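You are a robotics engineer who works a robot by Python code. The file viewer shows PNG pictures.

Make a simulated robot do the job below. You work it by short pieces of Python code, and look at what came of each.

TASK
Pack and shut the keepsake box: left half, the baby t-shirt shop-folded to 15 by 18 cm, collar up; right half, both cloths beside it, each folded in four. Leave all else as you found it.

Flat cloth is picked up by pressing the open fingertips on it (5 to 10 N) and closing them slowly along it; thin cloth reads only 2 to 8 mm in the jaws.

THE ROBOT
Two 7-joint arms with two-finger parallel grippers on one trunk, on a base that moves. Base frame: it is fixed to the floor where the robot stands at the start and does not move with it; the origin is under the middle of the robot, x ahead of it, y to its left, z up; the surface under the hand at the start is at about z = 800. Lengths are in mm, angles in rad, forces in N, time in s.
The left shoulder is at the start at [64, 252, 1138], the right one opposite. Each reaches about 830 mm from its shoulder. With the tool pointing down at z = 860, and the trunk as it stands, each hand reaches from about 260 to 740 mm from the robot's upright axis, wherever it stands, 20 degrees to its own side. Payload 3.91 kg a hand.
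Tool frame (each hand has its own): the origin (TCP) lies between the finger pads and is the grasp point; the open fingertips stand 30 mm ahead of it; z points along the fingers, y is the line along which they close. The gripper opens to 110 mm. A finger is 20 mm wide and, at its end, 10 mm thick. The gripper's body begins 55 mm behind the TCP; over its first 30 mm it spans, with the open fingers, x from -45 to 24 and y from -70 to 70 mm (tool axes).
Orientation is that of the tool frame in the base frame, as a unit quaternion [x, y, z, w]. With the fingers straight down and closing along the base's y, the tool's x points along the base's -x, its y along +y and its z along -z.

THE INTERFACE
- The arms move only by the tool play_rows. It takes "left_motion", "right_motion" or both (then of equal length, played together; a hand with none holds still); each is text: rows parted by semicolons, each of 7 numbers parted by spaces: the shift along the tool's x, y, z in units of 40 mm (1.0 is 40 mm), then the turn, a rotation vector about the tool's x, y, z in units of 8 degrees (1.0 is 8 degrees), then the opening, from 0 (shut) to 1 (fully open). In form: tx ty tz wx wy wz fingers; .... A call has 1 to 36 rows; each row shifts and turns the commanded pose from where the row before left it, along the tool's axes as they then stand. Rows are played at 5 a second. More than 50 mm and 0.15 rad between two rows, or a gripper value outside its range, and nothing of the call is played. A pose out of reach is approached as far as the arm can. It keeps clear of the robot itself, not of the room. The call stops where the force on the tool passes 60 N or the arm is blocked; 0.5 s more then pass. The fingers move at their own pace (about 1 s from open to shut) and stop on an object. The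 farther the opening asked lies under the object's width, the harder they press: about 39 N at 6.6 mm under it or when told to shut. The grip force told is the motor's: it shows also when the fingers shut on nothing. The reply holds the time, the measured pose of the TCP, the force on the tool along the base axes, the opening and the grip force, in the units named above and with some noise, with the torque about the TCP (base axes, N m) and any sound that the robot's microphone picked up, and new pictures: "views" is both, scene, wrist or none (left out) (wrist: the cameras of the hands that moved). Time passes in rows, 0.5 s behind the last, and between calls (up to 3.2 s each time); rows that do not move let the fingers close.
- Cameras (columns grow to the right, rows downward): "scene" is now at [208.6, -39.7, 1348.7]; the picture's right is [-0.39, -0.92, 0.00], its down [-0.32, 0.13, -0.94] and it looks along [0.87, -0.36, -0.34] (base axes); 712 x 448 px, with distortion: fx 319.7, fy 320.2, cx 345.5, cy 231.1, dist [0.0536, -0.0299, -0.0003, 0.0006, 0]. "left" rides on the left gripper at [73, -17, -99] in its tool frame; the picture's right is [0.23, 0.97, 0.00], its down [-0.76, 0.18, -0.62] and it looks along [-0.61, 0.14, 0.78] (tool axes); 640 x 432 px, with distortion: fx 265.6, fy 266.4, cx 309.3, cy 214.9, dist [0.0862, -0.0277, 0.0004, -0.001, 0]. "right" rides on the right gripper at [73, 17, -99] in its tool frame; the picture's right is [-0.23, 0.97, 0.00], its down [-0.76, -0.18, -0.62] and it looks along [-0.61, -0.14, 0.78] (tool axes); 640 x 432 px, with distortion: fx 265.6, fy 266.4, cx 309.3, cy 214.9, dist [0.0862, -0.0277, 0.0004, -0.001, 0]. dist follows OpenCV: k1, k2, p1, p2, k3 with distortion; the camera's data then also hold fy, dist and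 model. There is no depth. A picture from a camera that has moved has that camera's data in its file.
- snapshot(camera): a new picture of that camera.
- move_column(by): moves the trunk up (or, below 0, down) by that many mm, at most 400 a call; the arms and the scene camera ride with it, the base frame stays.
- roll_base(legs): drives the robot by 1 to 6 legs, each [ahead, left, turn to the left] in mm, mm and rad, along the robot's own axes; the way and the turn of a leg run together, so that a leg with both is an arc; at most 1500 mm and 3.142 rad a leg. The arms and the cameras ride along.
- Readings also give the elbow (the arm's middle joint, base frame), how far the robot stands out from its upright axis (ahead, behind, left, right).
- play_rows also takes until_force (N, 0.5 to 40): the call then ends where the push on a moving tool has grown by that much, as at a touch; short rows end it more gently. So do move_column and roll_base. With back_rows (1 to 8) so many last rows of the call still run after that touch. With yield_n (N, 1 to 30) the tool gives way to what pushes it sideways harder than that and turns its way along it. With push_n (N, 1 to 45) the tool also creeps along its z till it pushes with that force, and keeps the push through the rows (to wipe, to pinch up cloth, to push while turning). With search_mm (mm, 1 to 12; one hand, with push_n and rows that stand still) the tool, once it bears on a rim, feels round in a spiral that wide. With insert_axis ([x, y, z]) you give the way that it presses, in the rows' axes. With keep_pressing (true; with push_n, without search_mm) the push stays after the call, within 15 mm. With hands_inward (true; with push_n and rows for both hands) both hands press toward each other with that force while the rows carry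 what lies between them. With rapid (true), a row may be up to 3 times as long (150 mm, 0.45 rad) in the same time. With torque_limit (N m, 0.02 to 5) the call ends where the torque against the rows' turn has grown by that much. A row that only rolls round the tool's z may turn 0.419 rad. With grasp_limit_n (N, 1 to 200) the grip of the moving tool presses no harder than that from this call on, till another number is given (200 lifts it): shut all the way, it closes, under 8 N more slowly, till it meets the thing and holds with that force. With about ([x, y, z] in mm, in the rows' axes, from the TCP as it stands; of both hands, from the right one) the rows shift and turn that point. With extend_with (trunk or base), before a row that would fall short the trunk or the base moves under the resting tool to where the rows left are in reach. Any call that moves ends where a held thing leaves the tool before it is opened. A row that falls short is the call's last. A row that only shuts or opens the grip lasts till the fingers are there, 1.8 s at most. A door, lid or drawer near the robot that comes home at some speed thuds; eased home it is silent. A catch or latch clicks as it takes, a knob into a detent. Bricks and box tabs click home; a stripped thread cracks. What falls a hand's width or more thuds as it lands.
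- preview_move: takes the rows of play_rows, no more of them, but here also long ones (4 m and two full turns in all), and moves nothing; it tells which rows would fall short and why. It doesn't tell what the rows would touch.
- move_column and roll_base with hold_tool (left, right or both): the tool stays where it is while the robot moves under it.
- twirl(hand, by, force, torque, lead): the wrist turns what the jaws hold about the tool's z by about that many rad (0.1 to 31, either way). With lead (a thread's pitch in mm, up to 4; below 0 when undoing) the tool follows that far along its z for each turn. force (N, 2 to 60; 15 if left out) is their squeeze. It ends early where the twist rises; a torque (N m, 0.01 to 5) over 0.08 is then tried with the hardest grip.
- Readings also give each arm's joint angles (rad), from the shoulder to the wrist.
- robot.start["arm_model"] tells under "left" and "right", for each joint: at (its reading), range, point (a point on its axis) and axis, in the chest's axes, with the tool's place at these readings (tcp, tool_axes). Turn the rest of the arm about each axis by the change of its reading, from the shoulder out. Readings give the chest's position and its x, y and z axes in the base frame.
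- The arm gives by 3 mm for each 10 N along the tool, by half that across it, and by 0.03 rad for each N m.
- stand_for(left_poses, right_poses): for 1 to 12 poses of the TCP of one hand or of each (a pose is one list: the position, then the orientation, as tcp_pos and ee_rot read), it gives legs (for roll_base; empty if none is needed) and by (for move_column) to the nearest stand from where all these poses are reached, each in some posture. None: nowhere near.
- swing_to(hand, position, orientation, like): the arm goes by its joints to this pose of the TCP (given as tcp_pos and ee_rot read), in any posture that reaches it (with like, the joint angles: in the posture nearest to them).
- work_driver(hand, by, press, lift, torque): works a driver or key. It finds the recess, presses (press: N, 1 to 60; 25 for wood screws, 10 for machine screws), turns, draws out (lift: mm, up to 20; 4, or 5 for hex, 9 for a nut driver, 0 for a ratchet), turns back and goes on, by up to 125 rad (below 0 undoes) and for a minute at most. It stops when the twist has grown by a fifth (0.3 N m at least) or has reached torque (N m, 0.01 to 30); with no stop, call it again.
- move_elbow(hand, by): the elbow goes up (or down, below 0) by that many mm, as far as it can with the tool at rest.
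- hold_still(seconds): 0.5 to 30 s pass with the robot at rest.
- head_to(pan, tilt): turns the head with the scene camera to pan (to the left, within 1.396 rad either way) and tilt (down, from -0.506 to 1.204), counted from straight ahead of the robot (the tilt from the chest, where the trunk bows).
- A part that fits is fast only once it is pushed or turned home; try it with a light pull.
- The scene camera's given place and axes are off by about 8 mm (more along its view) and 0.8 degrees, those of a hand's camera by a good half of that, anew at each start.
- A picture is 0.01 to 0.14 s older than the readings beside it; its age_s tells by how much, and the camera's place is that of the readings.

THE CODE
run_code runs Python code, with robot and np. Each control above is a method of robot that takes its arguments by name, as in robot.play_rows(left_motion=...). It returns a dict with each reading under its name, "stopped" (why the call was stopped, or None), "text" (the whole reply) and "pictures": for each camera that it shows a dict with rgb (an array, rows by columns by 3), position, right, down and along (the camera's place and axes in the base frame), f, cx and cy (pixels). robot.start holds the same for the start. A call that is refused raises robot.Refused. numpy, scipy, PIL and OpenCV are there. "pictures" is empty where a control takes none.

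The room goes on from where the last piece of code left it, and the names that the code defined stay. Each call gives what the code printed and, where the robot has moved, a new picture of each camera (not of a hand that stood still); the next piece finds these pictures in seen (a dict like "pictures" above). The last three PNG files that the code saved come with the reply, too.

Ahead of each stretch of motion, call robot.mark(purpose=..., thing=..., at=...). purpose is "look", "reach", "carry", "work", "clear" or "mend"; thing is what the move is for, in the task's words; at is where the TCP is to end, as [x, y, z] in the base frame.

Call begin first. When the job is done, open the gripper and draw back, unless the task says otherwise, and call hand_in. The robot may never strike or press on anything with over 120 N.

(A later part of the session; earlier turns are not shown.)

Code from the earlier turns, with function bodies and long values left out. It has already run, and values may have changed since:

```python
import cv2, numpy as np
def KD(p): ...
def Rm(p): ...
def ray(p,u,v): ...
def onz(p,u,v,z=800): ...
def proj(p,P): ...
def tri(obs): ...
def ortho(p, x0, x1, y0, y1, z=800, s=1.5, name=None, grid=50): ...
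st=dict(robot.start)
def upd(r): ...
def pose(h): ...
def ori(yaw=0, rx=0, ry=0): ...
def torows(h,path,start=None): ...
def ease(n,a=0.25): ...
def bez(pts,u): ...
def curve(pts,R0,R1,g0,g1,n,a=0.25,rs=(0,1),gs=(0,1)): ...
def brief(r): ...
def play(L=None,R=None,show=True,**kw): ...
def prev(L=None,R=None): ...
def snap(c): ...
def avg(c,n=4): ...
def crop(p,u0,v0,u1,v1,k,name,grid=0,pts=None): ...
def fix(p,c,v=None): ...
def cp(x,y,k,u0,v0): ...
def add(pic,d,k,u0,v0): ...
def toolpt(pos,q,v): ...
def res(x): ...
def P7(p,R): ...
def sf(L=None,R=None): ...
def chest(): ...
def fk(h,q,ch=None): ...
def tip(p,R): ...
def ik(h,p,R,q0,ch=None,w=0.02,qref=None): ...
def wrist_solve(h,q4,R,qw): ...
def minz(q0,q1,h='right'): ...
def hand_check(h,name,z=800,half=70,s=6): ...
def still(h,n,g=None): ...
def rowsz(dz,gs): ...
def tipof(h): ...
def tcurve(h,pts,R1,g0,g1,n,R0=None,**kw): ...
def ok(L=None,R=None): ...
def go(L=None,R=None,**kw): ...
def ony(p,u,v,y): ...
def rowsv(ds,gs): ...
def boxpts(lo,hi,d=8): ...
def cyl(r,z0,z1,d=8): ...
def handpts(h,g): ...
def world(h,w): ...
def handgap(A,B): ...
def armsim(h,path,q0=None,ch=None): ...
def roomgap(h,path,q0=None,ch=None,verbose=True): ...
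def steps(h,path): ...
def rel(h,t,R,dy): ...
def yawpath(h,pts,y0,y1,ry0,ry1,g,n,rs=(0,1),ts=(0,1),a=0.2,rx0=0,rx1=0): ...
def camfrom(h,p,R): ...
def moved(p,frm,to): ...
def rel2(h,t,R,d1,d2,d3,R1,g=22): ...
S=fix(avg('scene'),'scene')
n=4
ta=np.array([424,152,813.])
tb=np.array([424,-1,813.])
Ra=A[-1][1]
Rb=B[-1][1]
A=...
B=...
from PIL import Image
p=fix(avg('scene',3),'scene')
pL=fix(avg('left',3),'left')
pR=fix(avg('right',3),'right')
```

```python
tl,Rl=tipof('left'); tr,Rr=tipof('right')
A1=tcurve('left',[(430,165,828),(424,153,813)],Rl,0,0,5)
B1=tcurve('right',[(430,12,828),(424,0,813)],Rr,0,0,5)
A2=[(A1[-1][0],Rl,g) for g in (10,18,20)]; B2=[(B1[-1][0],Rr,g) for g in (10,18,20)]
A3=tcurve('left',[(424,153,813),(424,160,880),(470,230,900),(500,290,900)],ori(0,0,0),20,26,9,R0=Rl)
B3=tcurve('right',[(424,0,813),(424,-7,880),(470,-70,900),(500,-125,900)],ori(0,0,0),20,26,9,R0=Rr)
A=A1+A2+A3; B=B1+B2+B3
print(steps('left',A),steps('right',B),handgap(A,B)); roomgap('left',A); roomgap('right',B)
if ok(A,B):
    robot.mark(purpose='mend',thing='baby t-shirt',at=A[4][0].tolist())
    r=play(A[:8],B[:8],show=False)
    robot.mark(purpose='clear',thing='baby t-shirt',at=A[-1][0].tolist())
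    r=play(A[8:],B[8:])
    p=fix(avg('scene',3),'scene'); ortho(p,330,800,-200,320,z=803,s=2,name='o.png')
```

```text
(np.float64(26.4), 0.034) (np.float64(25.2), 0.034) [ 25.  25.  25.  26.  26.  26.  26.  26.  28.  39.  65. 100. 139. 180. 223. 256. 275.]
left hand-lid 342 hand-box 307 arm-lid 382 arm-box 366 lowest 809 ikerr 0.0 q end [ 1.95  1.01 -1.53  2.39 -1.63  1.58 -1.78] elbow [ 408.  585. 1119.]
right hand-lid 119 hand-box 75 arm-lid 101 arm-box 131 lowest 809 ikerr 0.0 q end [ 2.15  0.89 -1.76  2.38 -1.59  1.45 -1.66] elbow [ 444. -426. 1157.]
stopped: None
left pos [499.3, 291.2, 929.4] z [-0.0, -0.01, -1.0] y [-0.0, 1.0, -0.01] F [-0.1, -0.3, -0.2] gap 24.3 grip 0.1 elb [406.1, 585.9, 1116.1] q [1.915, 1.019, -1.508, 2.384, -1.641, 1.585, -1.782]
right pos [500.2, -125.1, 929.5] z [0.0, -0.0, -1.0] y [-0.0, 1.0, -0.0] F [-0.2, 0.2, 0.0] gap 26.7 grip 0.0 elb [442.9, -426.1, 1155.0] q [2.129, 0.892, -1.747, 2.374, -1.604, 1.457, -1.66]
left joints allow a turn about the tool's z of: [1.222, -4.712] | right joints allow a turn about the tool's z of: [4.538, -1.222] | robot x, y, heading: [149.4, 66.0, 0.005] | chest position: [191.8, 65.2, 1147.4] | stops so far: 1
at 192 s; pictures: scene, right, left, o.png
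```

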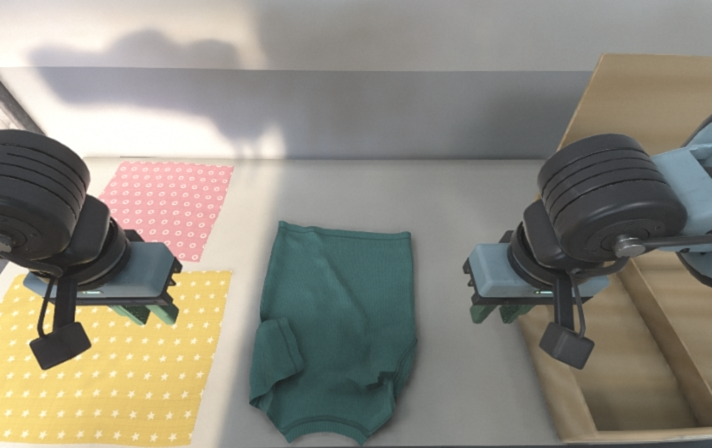

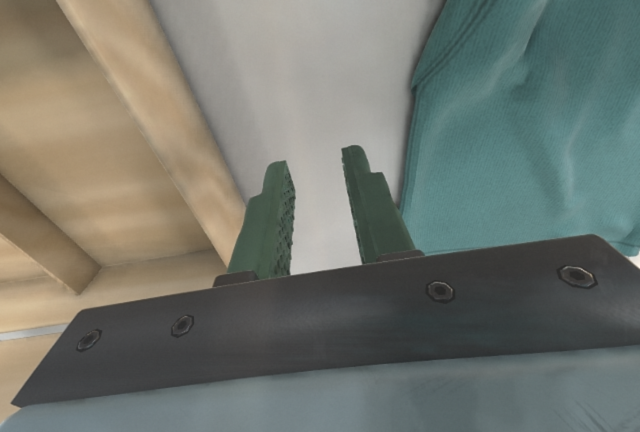

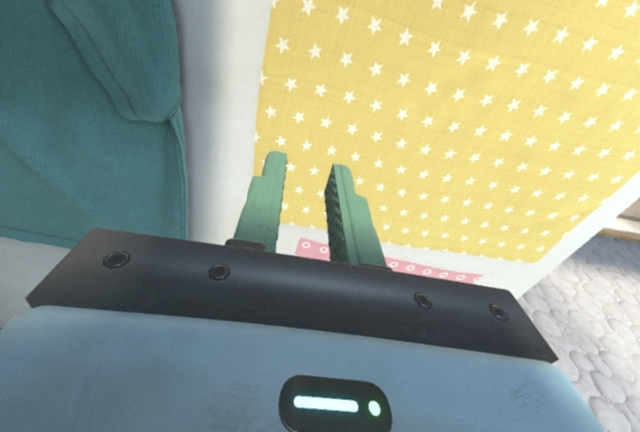

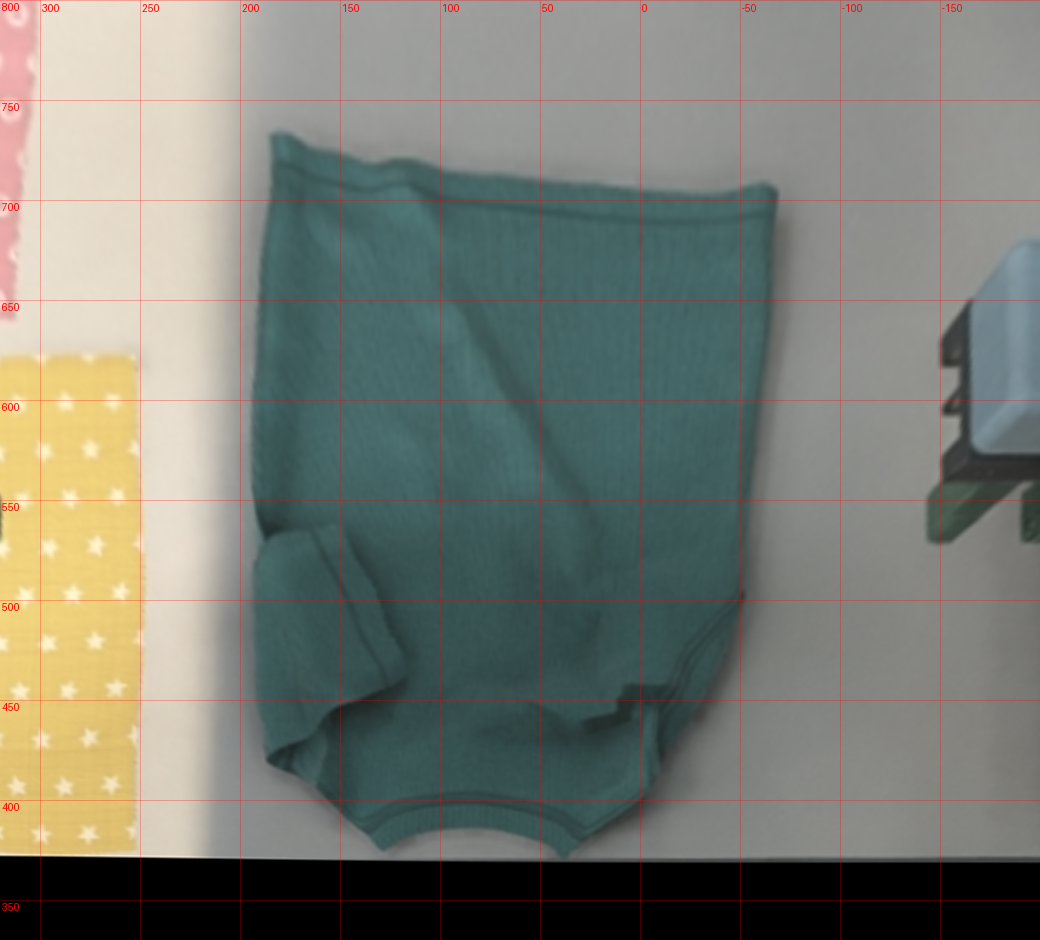

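```python
def enh(rgb,lo=20,hi=150):
    a=np.clip((rgb.astype(float)-lo)/(hi-lo),0,1)**0.9
    return (a*255).astype(np.uint8)
S=fix(avg('scene',6),'scene'); pR=fix(avg('right',4),'right'); pL=fix(avg('left',4),'left')
q=dict(S); q['rgb']=enh(S['rgb']); crop(q,235,205,435,448,5,'s.png',grid=20)
q=dict(pR); q['rgb']=enh(pR['rgb'],30,190); crop(q,380,0,640,270,4,'r.png',grid=20)
q=dict(pL); q['rgb']=enh(pL['rgb'],10,150); crop(q,0,0,260,270,4,'l.png',grid=20)
```

```text
at 192 s; pictures: s.png, r.png, l.png
```

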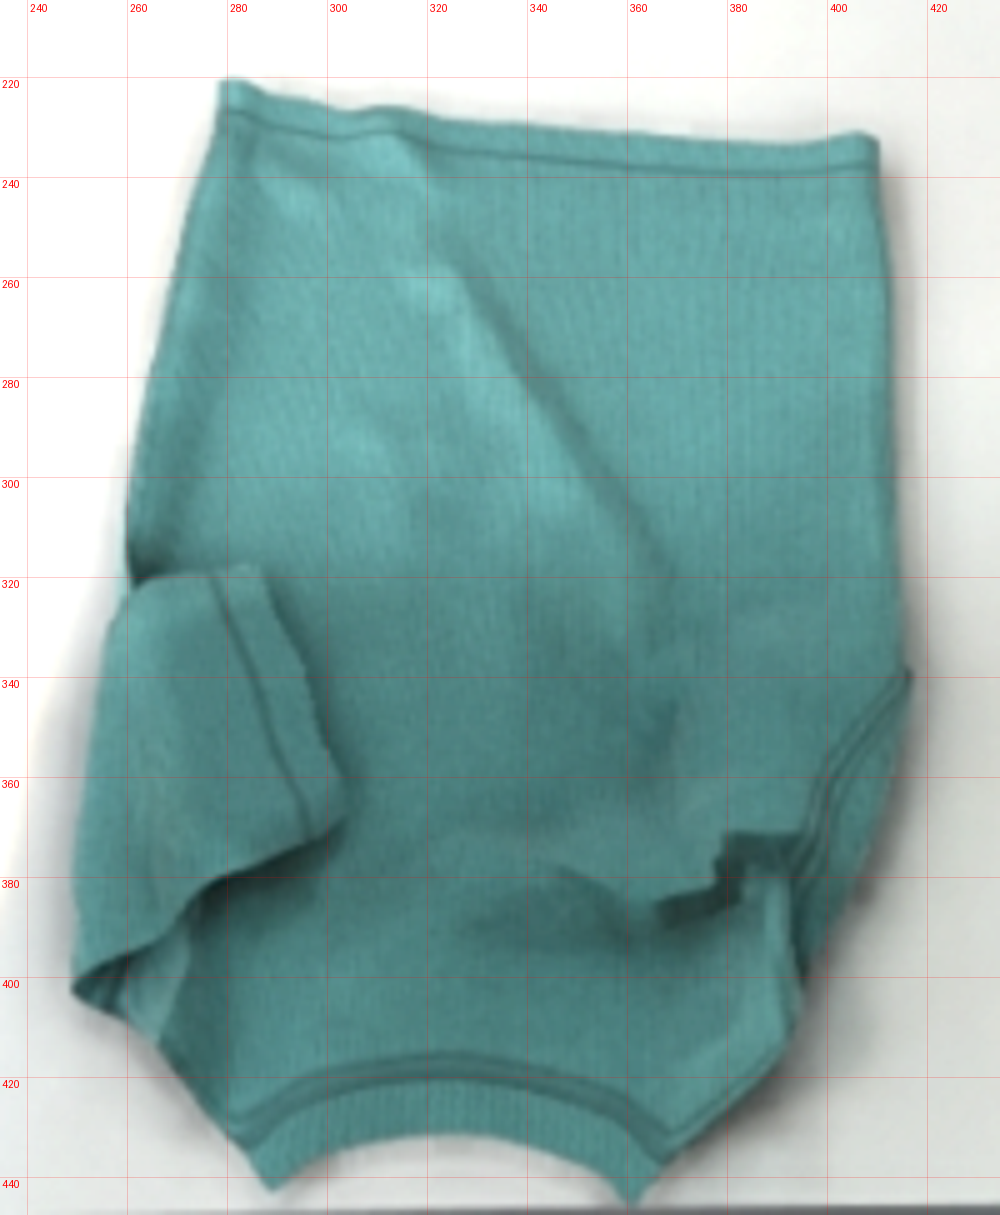

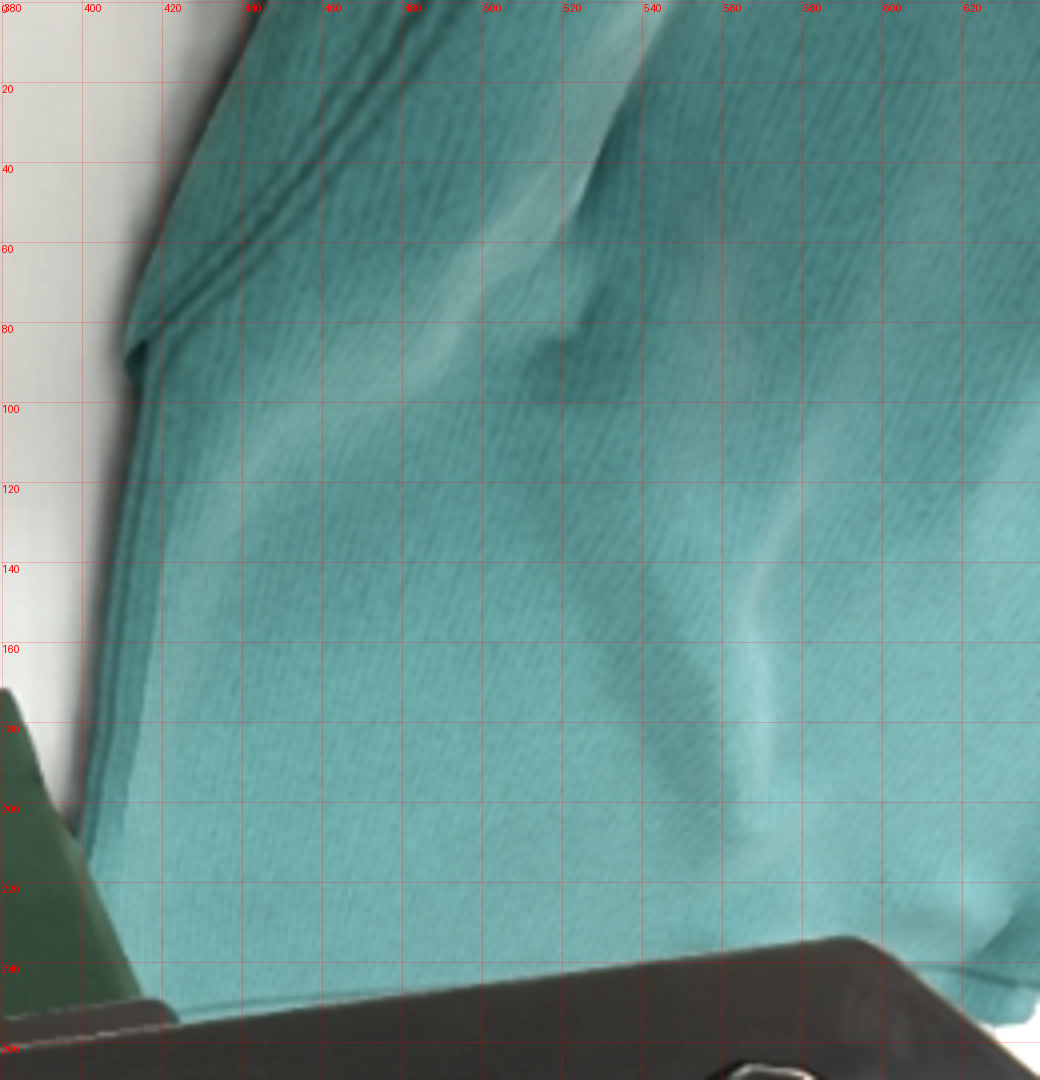

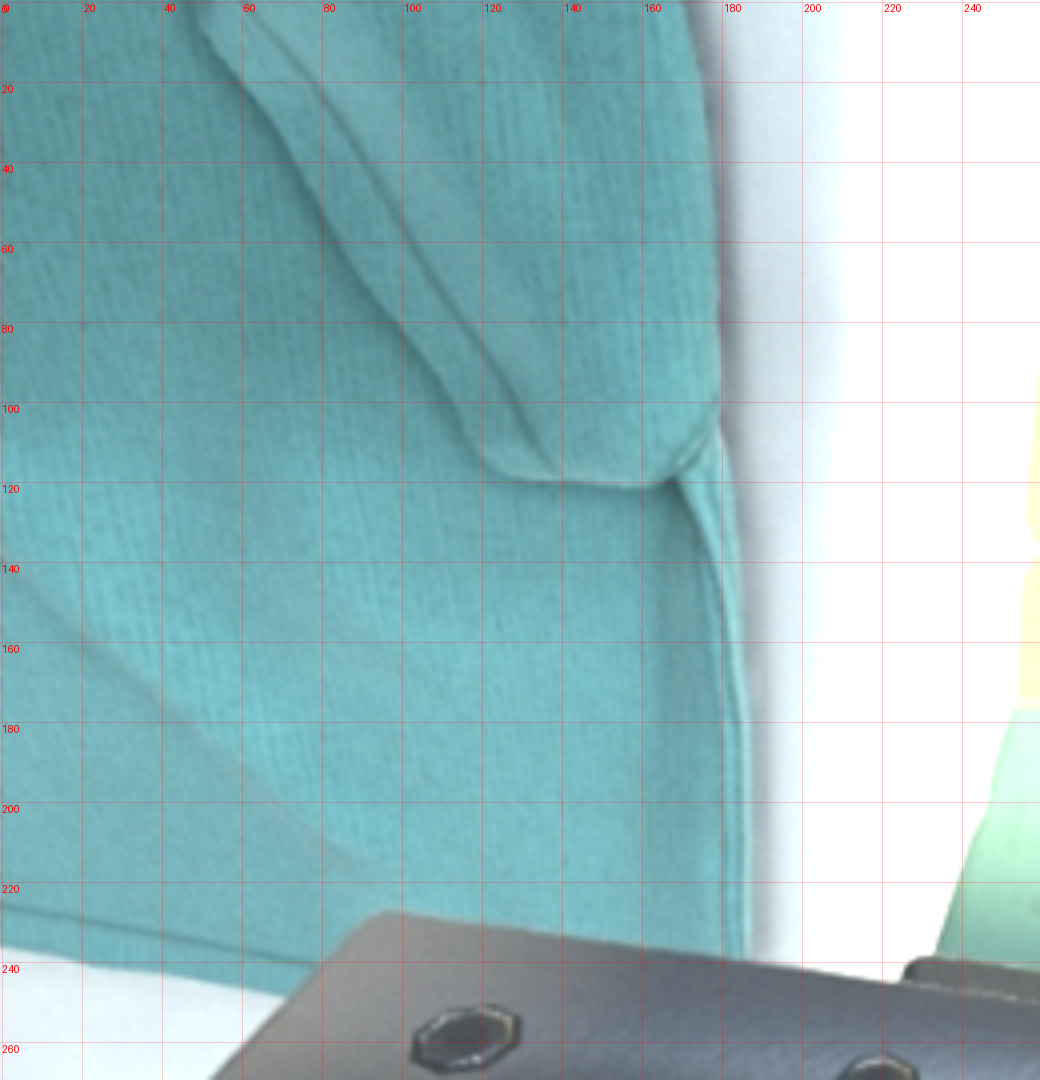

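```python
print('R armpit',tri([(S,416,339),(pR,411,89)]))
print('L cuff lower corner',tri([(S,286,318),(pL,124,118)]))
print('L cuff seam low',tri([(S,277,319),(pL,138,118)]))
print('L armpit',tri([(S,262,322),(pL,167,119)]))
for z in (803,815,825):
    print(z,[onz(S,u,v,z).round().tolist()[:2] for u,v in [(416,339),(412,362),(404,383),(396,398),(393,412),(366,386),(304,364),(286,318),(249,402)]])
for z in (803,815,825):
    print(z,[onz(pR,u,v,z).round().tolist()[:2] for u,v in [(411,89),(420,55),(445,2),(400,210),(405,150)]])
```

```text
R armpit (array([503.01, -51.43, 801.83]), [0.4424887924373304, 0.44248879243735145])
L cuff lower corner (array([533.58, 148.39, 809.65]), [0.08109258987367088, 0.08109258987353006])
L cuff seam low (array([529.63, 161.11, 813.98]), [0.758852617871395, 0.7588526178712562])
L armpit (array([524.66, 183.01, 814.91]), [0.8262314568349153, 0.826231456834793])
803 [[503.0, -51.0], [470.0, -40.0], [442.0, -25.0], [424.0, -12.0], [407.0, -6.0], [438.0, 28.0], [468.0, 116.0], [536.0, 150.0], [420.0, 187.0]]
815 [[499.0, -48.0], [467.0, -38.0], [440.0, -23.0], [422.0, -10.0], [406.0, -5.0], [436.0, 29.0], [465.0, 115.0], [532.0, 147.0], [418.0, 183.0]]
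825 [[496.0, -46.0], [464.0, -36.0], [438.0, -21.0], [420.0, -9.0], [404.0, -3.0], [434.0, 30.0], [462.0, 114.0], [528.0, 146.0], [417.0, 181.0]]
803 [[502.0, -52.0], [482.0, -46.0], [456.0, -33.0], [617.0, -61.0], [551.0, -56.0]]
815 [[498.0, -55.0], [479.0, -50.0], [455.0, -37.0], [607.0, -63.0], [544.0, -59.0]]
825 [[495.0, -58.0], [477.0, -53.0], [454.0, -41.0], [599.0, -66.0], [539.0, -61.0]]
at 192 s; pictures: none, as the robot has not moved
```

```python
Rg=ori(-22,0,0)
B=tcurve('right',[(485,-70,900),(470,-31,880),(470,-31,826)],Rg,26,32,8)
# dry check of the later lift
B2=tcurve('right',[(470,-31,803),(470,-25,890),(470,-12,918)],ori(0,-32,0),0,0,8,R0=Rg)
B3=tcurve('right',[(470,-12,918),(470,-5,870),(470,30,822)],ori(0,-32,0),0,0,8,R0=ori(0,-32,0))
print(steps('right',B),handgap(still('left',24),B+B2+B3)); roomgap('right',B+B2+B3); print(ok(None,B+B2+B3))
sim=armsim('right',B+B2+B3); print([s_[2][5].round() for s_ in sim[-9::4]], armsim('left',still('left',1))[0][2][5].round())
```

```text
(np.float64(21.6), 0.059) [267. 249. 228. 208. 192. 182. 178. 179. 176. 164. 151. 136. 119. 101.  83.  73.  72.  68.  55.  42.  30.  22.  15.  11.]
right hand-lid 124 hand-box 83 arm-lid 98 arm-box 137 lowest 810 ikerr 0.0 q end [ 1.98 -0.06 -1.92  1.82 -1.53  1.77 -1.24] elbow [ 540. -136. 1111.]
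True
[array([ 470.,  105., 1105.]), array([ 470.,  120., 1054.]), array([ 470.,  147., 1009.])] [ 500.  292. 1119.]
at 192 s; pictures: scene
```

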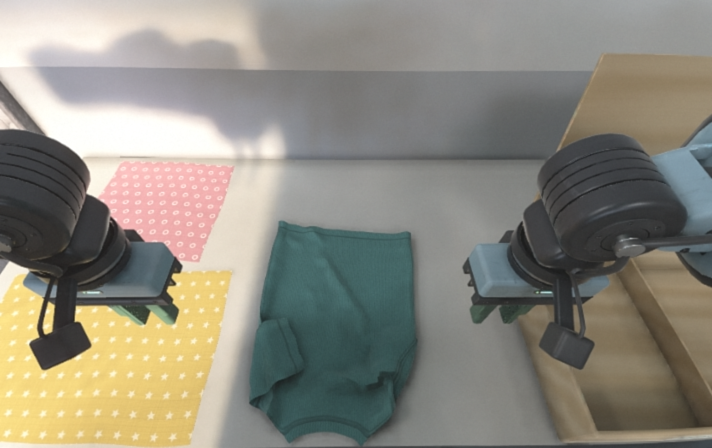

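```python
robot.mark(purpose='mend',thing='baby t-shirt (tucked right sleeve)',at=tip((470,-31,804),Rg).tolist())
r=go(None,B,show=False)
r=upd(robot.play_rows(right_motion=rowsz([6,6,3],[32]*6),push_n=7)); print(st['right_tcp_pos'],st['right_ft_force'])
r=upd(robot.play_rows(right_motion=rowsz([],[26,20,14,8,0,0]),push_n=7)); brief(r)
```

```text
[470.5, -30.3, 834.3] [-0.3, -0.7, 6.4]
stopped: None
left pos [499.8, 291.2, 929.5] z [-0.0, -0.0, -1.0] y [-0.0, 1.0, -0.0] F [-0.3, -0.1, 0.0] gap 24.3 grip 0.1 elb [407.0, 586.1, 1120.1] q [1.951, 1.019, -1.536, 2.384, -1.627, 1.574, -1.78]
right pos [470.4, -29.6, 834.6] z [0.0, 0.0, -1.0] y [0.38, 0.93, 0.0] F [0.0, 1.1, 6.5] gap 3.2 grip 36.0 elb [511.9, -327.9, 1096.0] q [1.936, 0.525, -1.874, 2.283, -1.881, 1.363, -0.946]
right joints allow a turn about the tool's z of: [4.189, -2.094] | robot x, y, heading: [149.4, 66.0, 0.005] | chest position: [192.2, 65.2, 1145.2] | stops so far: 1
at 198 s; pictures: scene, right
```

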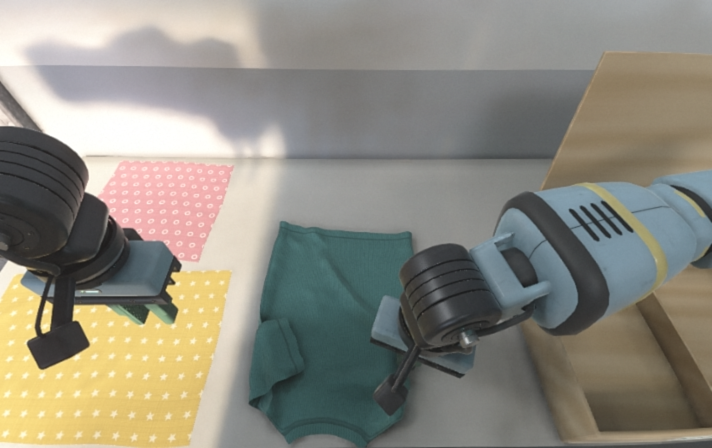

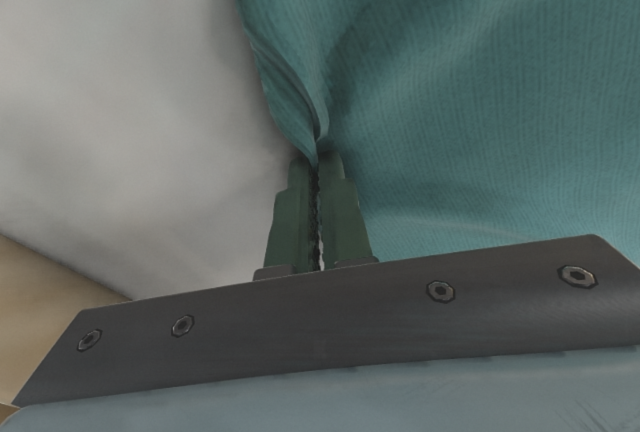

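```python
B2=tcurve('right',[(470,-22,885),(468,-10,918)],ori(0,-32,0),0,0,9)
print(steps('right',B2))
robot.mark(purpose='mend',thing='baby t-shirt (tucked right sleeve)',at=B2[-1][0].tolist())
r=go(None,B2)
pL=fix(avg('left',2),'left'); S=fix(avg('scene',4),'scene')
q=dict(S); q['rgb']=enh(S['rgb'],10,170); crop(q,235,205,515,448,4,'s.png',grid=20)
```

```text
(np.float64(15.9), 0.093)
stopped: None
left pos [500.1, 291.2, 929.4] z [-0.0, -0.0, -1.0] y [-0.0, 1.0, -0.0] F [0.0, -0.1, -0.1] gap 24.3 grip 0.0 elb [407.0, 586.1, 1120.1] q [1.95, 1.019, -1.536, 2.384, -1.628, 1.574, -1.78]
right pos [468.5, 5.4, 940.8] z [-0.01, -0.53, -0.85] y [0.0, 0.85, -0.53] F [0.1, 0.2, -0.1] gap 3.2 grip 36.2 elb [537.1, -175.0, 1209.1] q [2.285, 0.054, -1.88, 2.018, -1.279, 1.733, -1.25]
right joints allow a turn about the tool's z of: [3.491, -1.745] | robot x, y, heading: [149.4, 66.0, 0.005] | chest position: [192.4, 65.0, 1145.3] | stops so far: 1
at 201 s; pictures: scene, right, s.png
```

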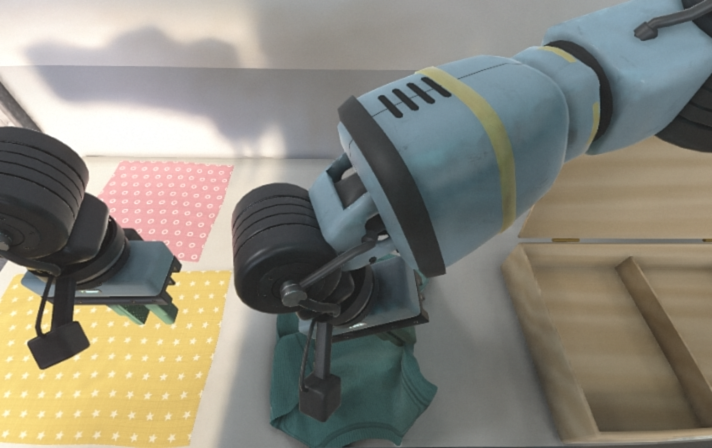

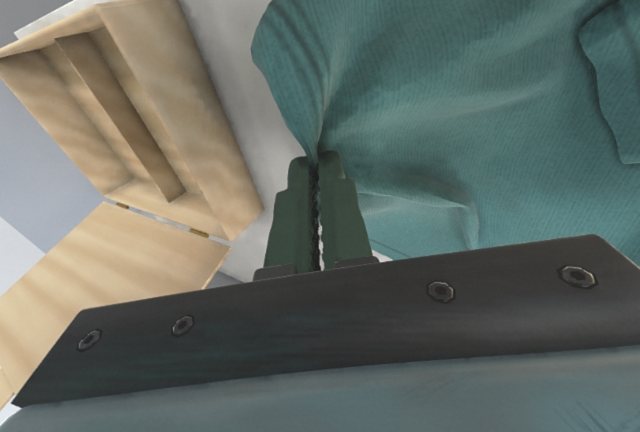

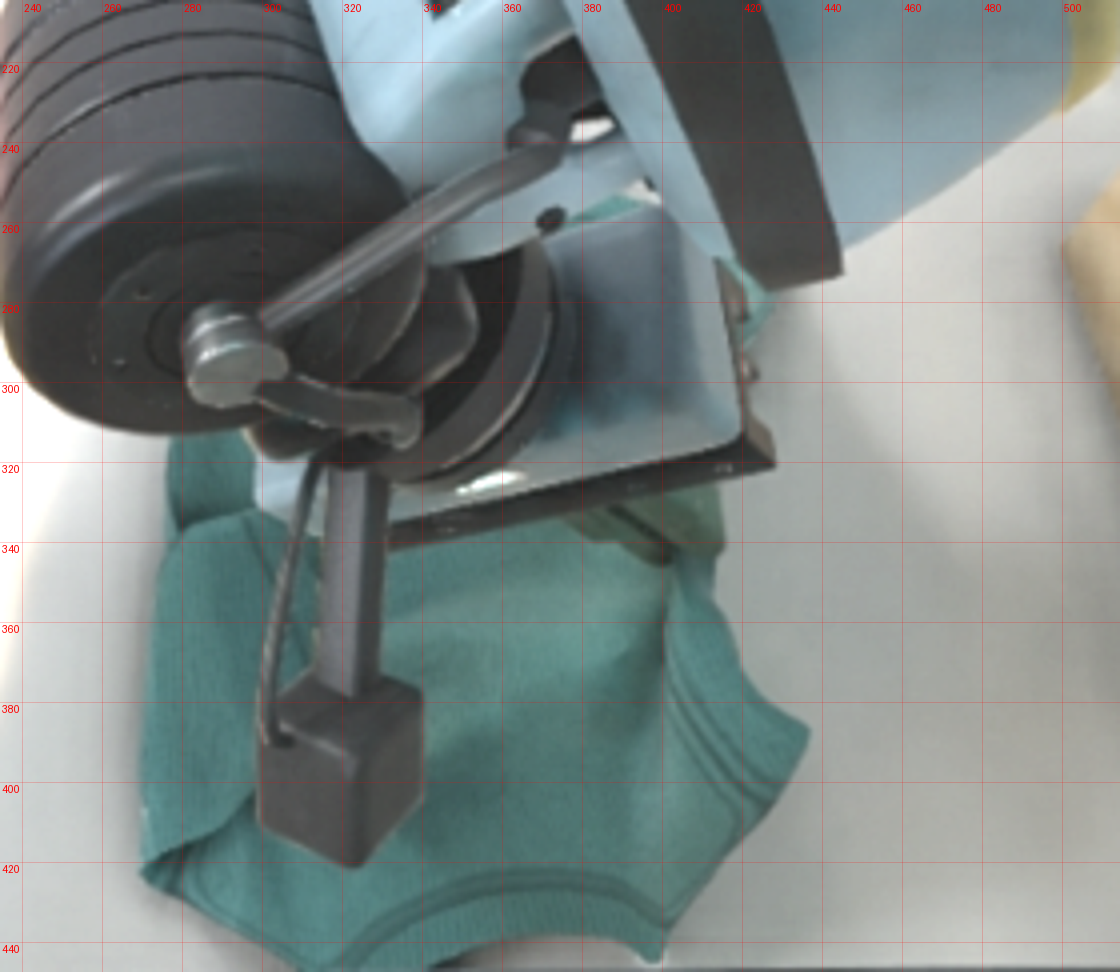

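```python
pL=fix(avg('left',4),'left'); pR=fix(avg('right',4),'right')
q=dict(pL); q['rgb']=enh(pL['rgb'],10,200); crop(q,0,0,320,300,3,'l.png',grid=20)
q=dict(pR); q['rgb']=enh(pR['rgb'],20,190); crop(q,200,0,640,290,3,'r.png',grid=20)
print(tri([(S,437,388),(pR,251,50)]))
```

```text
(array([415.36, -41.83, 903.02]), [1.5820649571482854, 1.5820649571481915])
at 201 s; pictures: l.png, r.png
```

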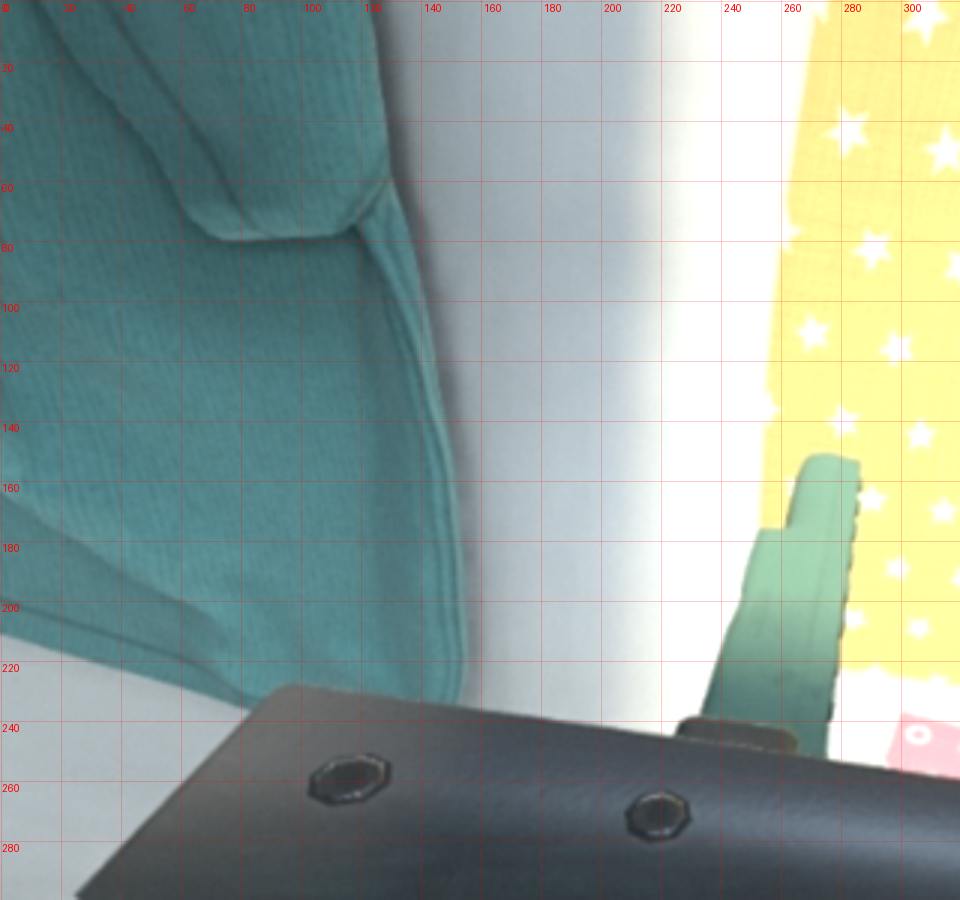

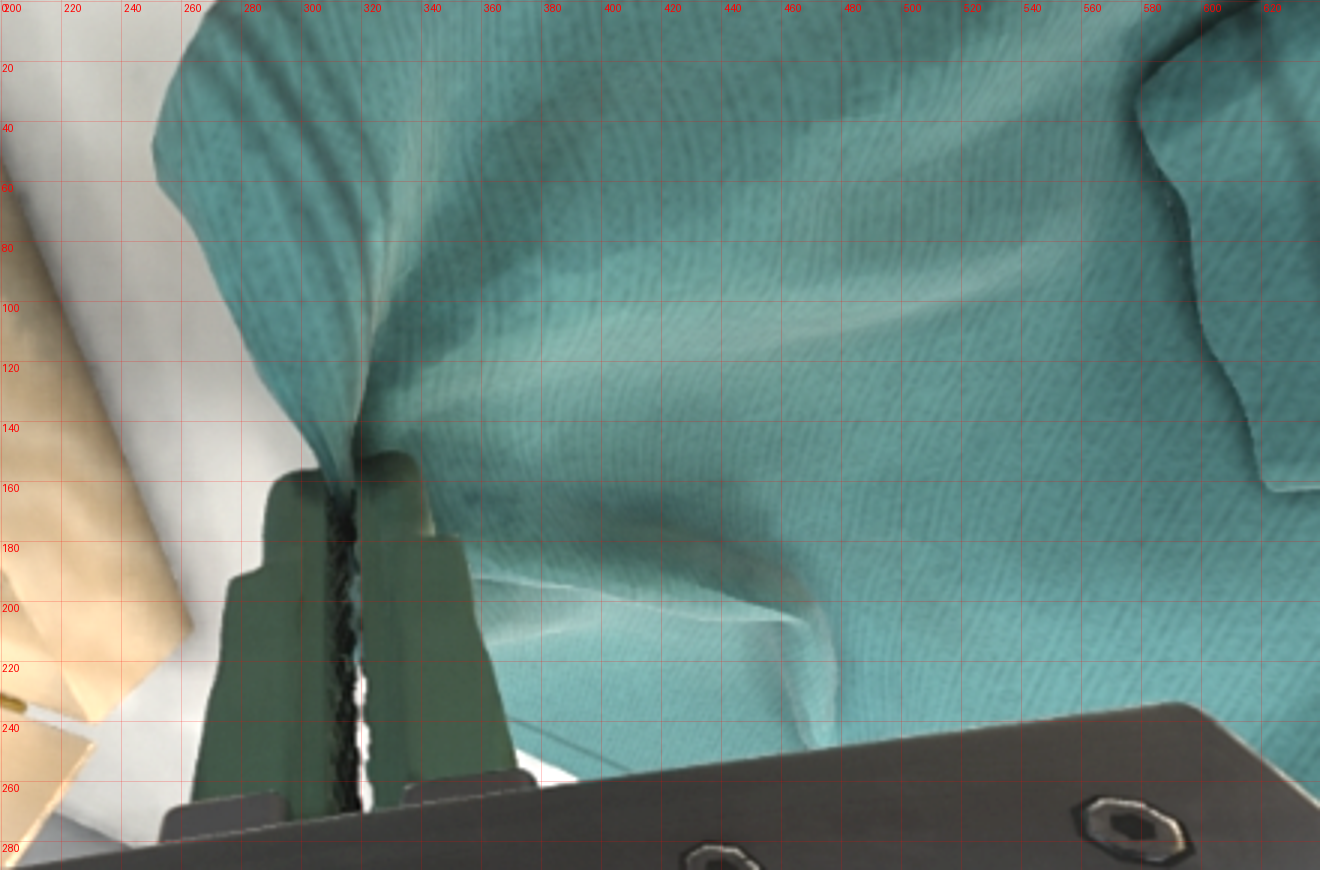

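```python
B3=tcurve('right',[(470,20,895),(474,55,860),(476,88,832)],ori(0,-10,0),0,0,9,rs=(0.15,1))
print(steps('right',B3),handgap(still('left',24),B3))
robot.mark(purpose='mend',thing='baby t-shirt (tucked right sleeve)',at=B3[-1][0].tolist())
r=go(None,B3)
S=fix(avg('scene',4),'scene')
q=dict(S); q['rgb']=enh(S['rgb'],10,170); crop(q,235,205,515,448,4,'s.png',grid=20)
```

```text
(np.float64(16.0), 0.062) [65. 55. 53. 53. 50. 47. 45. 44. 43.]
stopped: None
left pos [500.1, 291.1, 929.7] z [-0.0, -0.0, -1.0] y [-0.0, 1.0, -0.0] F [-0.1, 0.0, 0.0] gap 24.3 grip 0.0 elb [407.0, 586.1, 1120.1] q [1.951, 1.019, -1.536, 2.384, -1.628, 1.574, -1.78]
right pos [475.0, 93.5, 861.5] z [0.0, -0.17, -0.98] y [-0.0, 0.98, -0.17] F [0.0, 0.2, 0.1] gap 3.2 grip 35.3 elb [544.0, -158.9, 1143.0] q [2.087, 0.007, -1.88, 1.913, -1.574, 1.429, -1.243]
right joints allow a turn about the tool's z of: [4.189, -1.745] | robot x, y, heading: [149.4, 66.0, 0.005] | chest position: [192.4, 65.1, 1145.3] | stops so far: 1
at 204 s; pictures: scene, right, s.png
```

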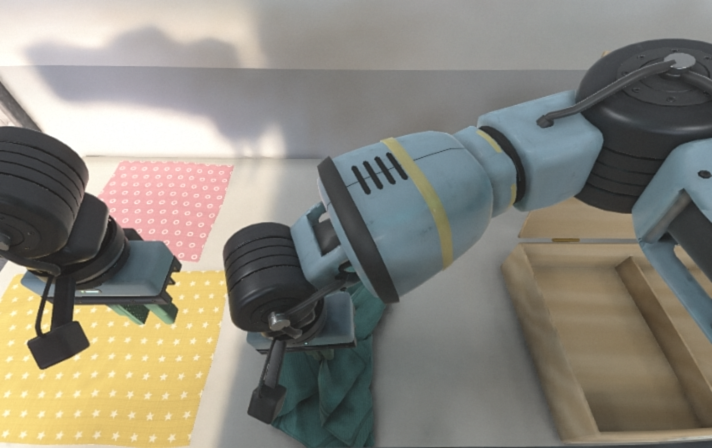

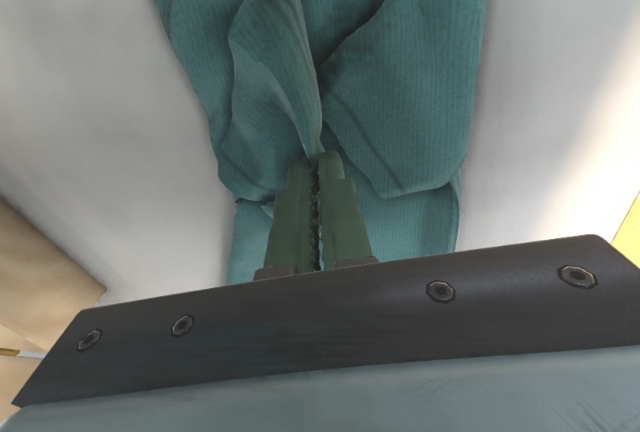

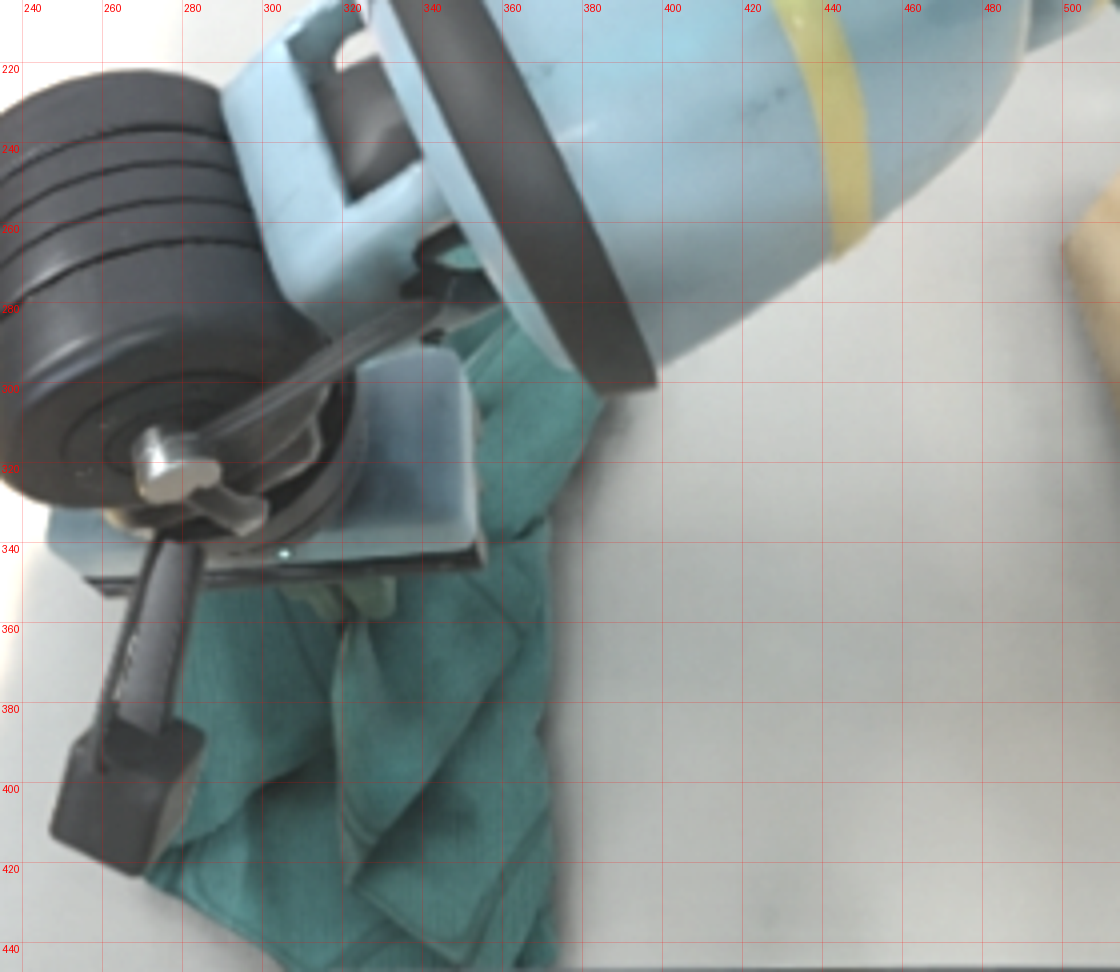

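```python
B4=tcurve('right',[(474,40,840),(472,-12,834)],ori(0,-38,0),0,0,7,rs=(0,0.9))
print(steps('right',B4),handgap(still('left',24),B4))
robot.mark(purpose='mend',thing='baby t-shirt (tucked right sleeve)',at=B4[-1][0].tolist())
r=go(None,B4)
S=fix(avg('scene',4),'scene')
q=dict(S); q['rgb']=enh(S['rgb'],10,170); crop(q,235,205,515,448,4,'s.png',grid=20)
```

```text
(np.float64(15.3), 0.095) [41. 37. 30. 23. 22. 24. 32.]
stopped: None
left pos [500.2, 290.9, 929.8] z [-0.0, -0.0, -1.0] y [-0.0, 1.0, -0.0] F [-0.1, -0.1, 0.0] gap 24.3 grip 0.1 elb [406.7, 586.0, 1119.1] q [1.953, 1.019, -1.534, 2.386, -1.625, 1.576, -1.778]
right pos [472.3, 5.3, 857.9] z [0.0, -0.61, -0.79] y [-0.0, 0.79, -0.61] F [0.0, 0.4, 0.0] gap 3.2 grip 36.2 elb [541.9, -141.0, 1154.1] q [2.14, -0.054, -2.049, 1.892, -1.405, 1.703, -1.246]
right joints allow a turn about the tool's z of: [3.142, -1.745] | robot x, y, heading: [149.4, 66.0, 0.005] | chest position: [192.7, 64.8, 1144.5] | stops so far: 1
at 206 s; pictures: scene, right, s.png
```

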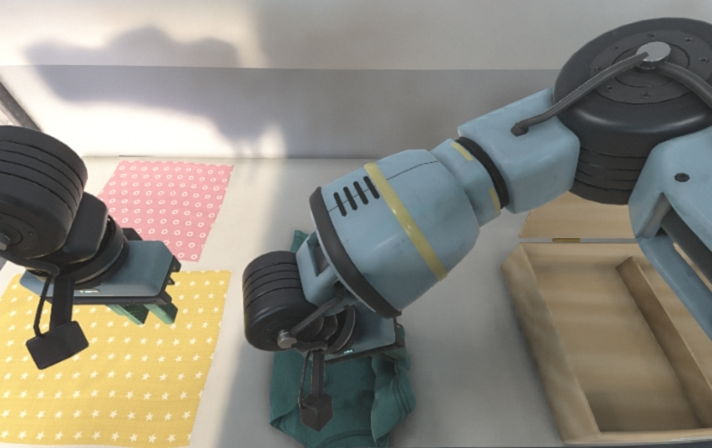

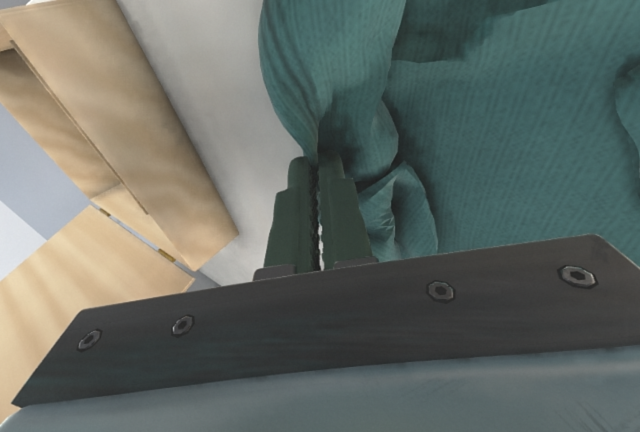

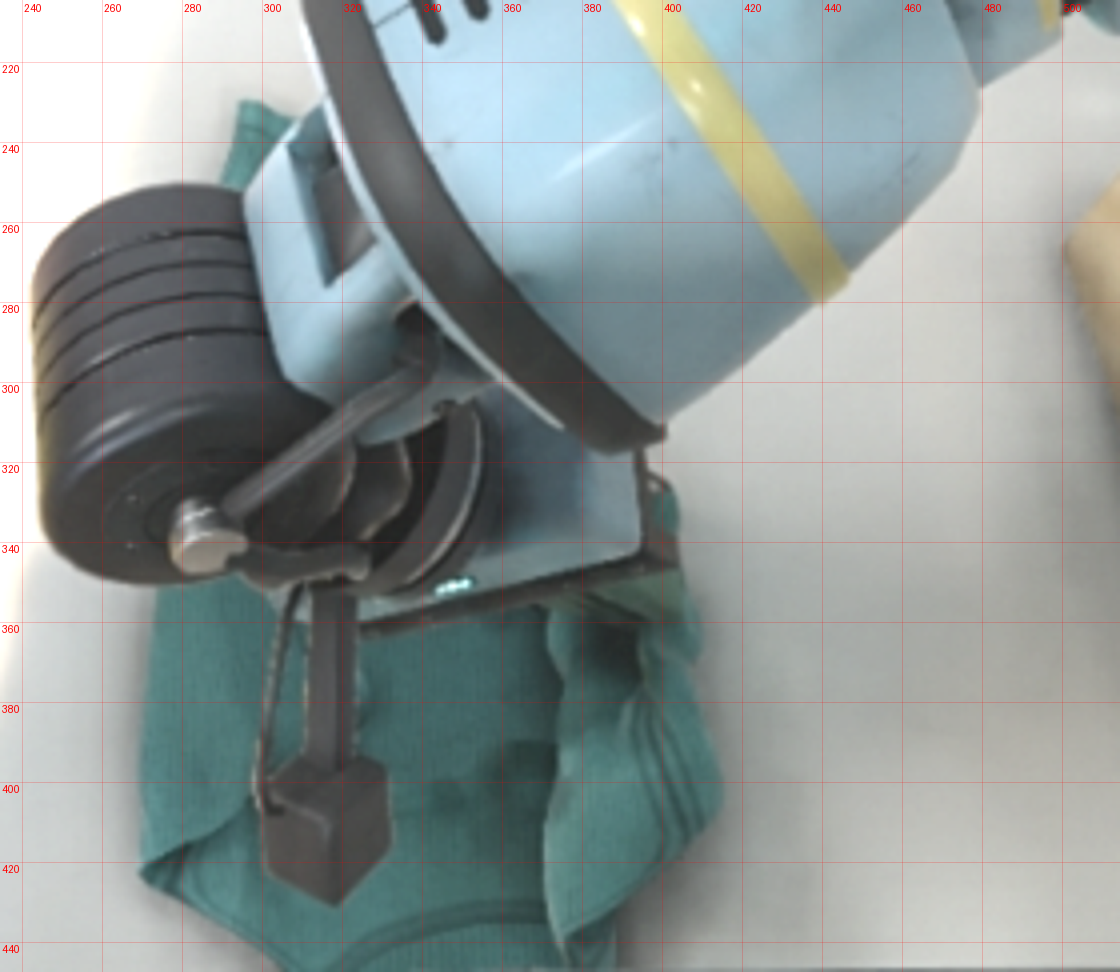

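```python
B5=tcurve('right',[(474,15,834),(474,38,826)],ori(0,-5,0),0,0,7,rs=(0,1))
print(steps('right',B5),handgap(still('left',24),B5))
robot.mark(purpose='mend',thing='baby t-shirt (tucked right sleeve)',at=B5[-1][0].tolist())
r=go(None,B5)
S=fix(avg('scene',4),'scene'); pR=fix(avg('right',3),'right')
q=dict(S); q['rgb']=enh(S['rgb'],10,170); crop(q,235,205,515,448,4,'s.png',grid=20)
q=dict(pR); q['rgb']=enh(pR['rgb'],20,190); crop(q,140,0,580,290,3,'r.png',grid=20)
```

```text
(np.float64(6.4), 0.1) [ 38.  47.  59.  75.  92. 103. 104.]
stopped: None
left pos [500.1, 291.3, 929.6] z [-0.0, -0.0, -1.0] y [-0.0, 1.0, -0.0] F [0.0, 0.1, 0.2] gap 24.3 grip 0.1 elb [406.9, 586.0, 1120.1] q [1.948, 1.019, -1.538, 2.384, -1.63, 1.573, -1.78]
right pos [474.3, 41.9, 856.3] z [-0.0, -0.09, -1.0] y [0.0, 1.0, -0.09] F [0.1, 0.0, 0.0] gap 3.0 grip 35.9 elb [542.9, -224.0, 1147.1] q [2.1, 0.201, -1.925, 2.1, -1.663, 1.332, -1.236]
right joints allow a turn about the tool's z of: [4.363, -1.745] | robot x, y, heading: [149.4, 66.0, 0.005] | chest position: [192.1, 65.3, 1146.2] | stops so far: 1
at 208 s; pictures: scene, right, s.png, r.png
```

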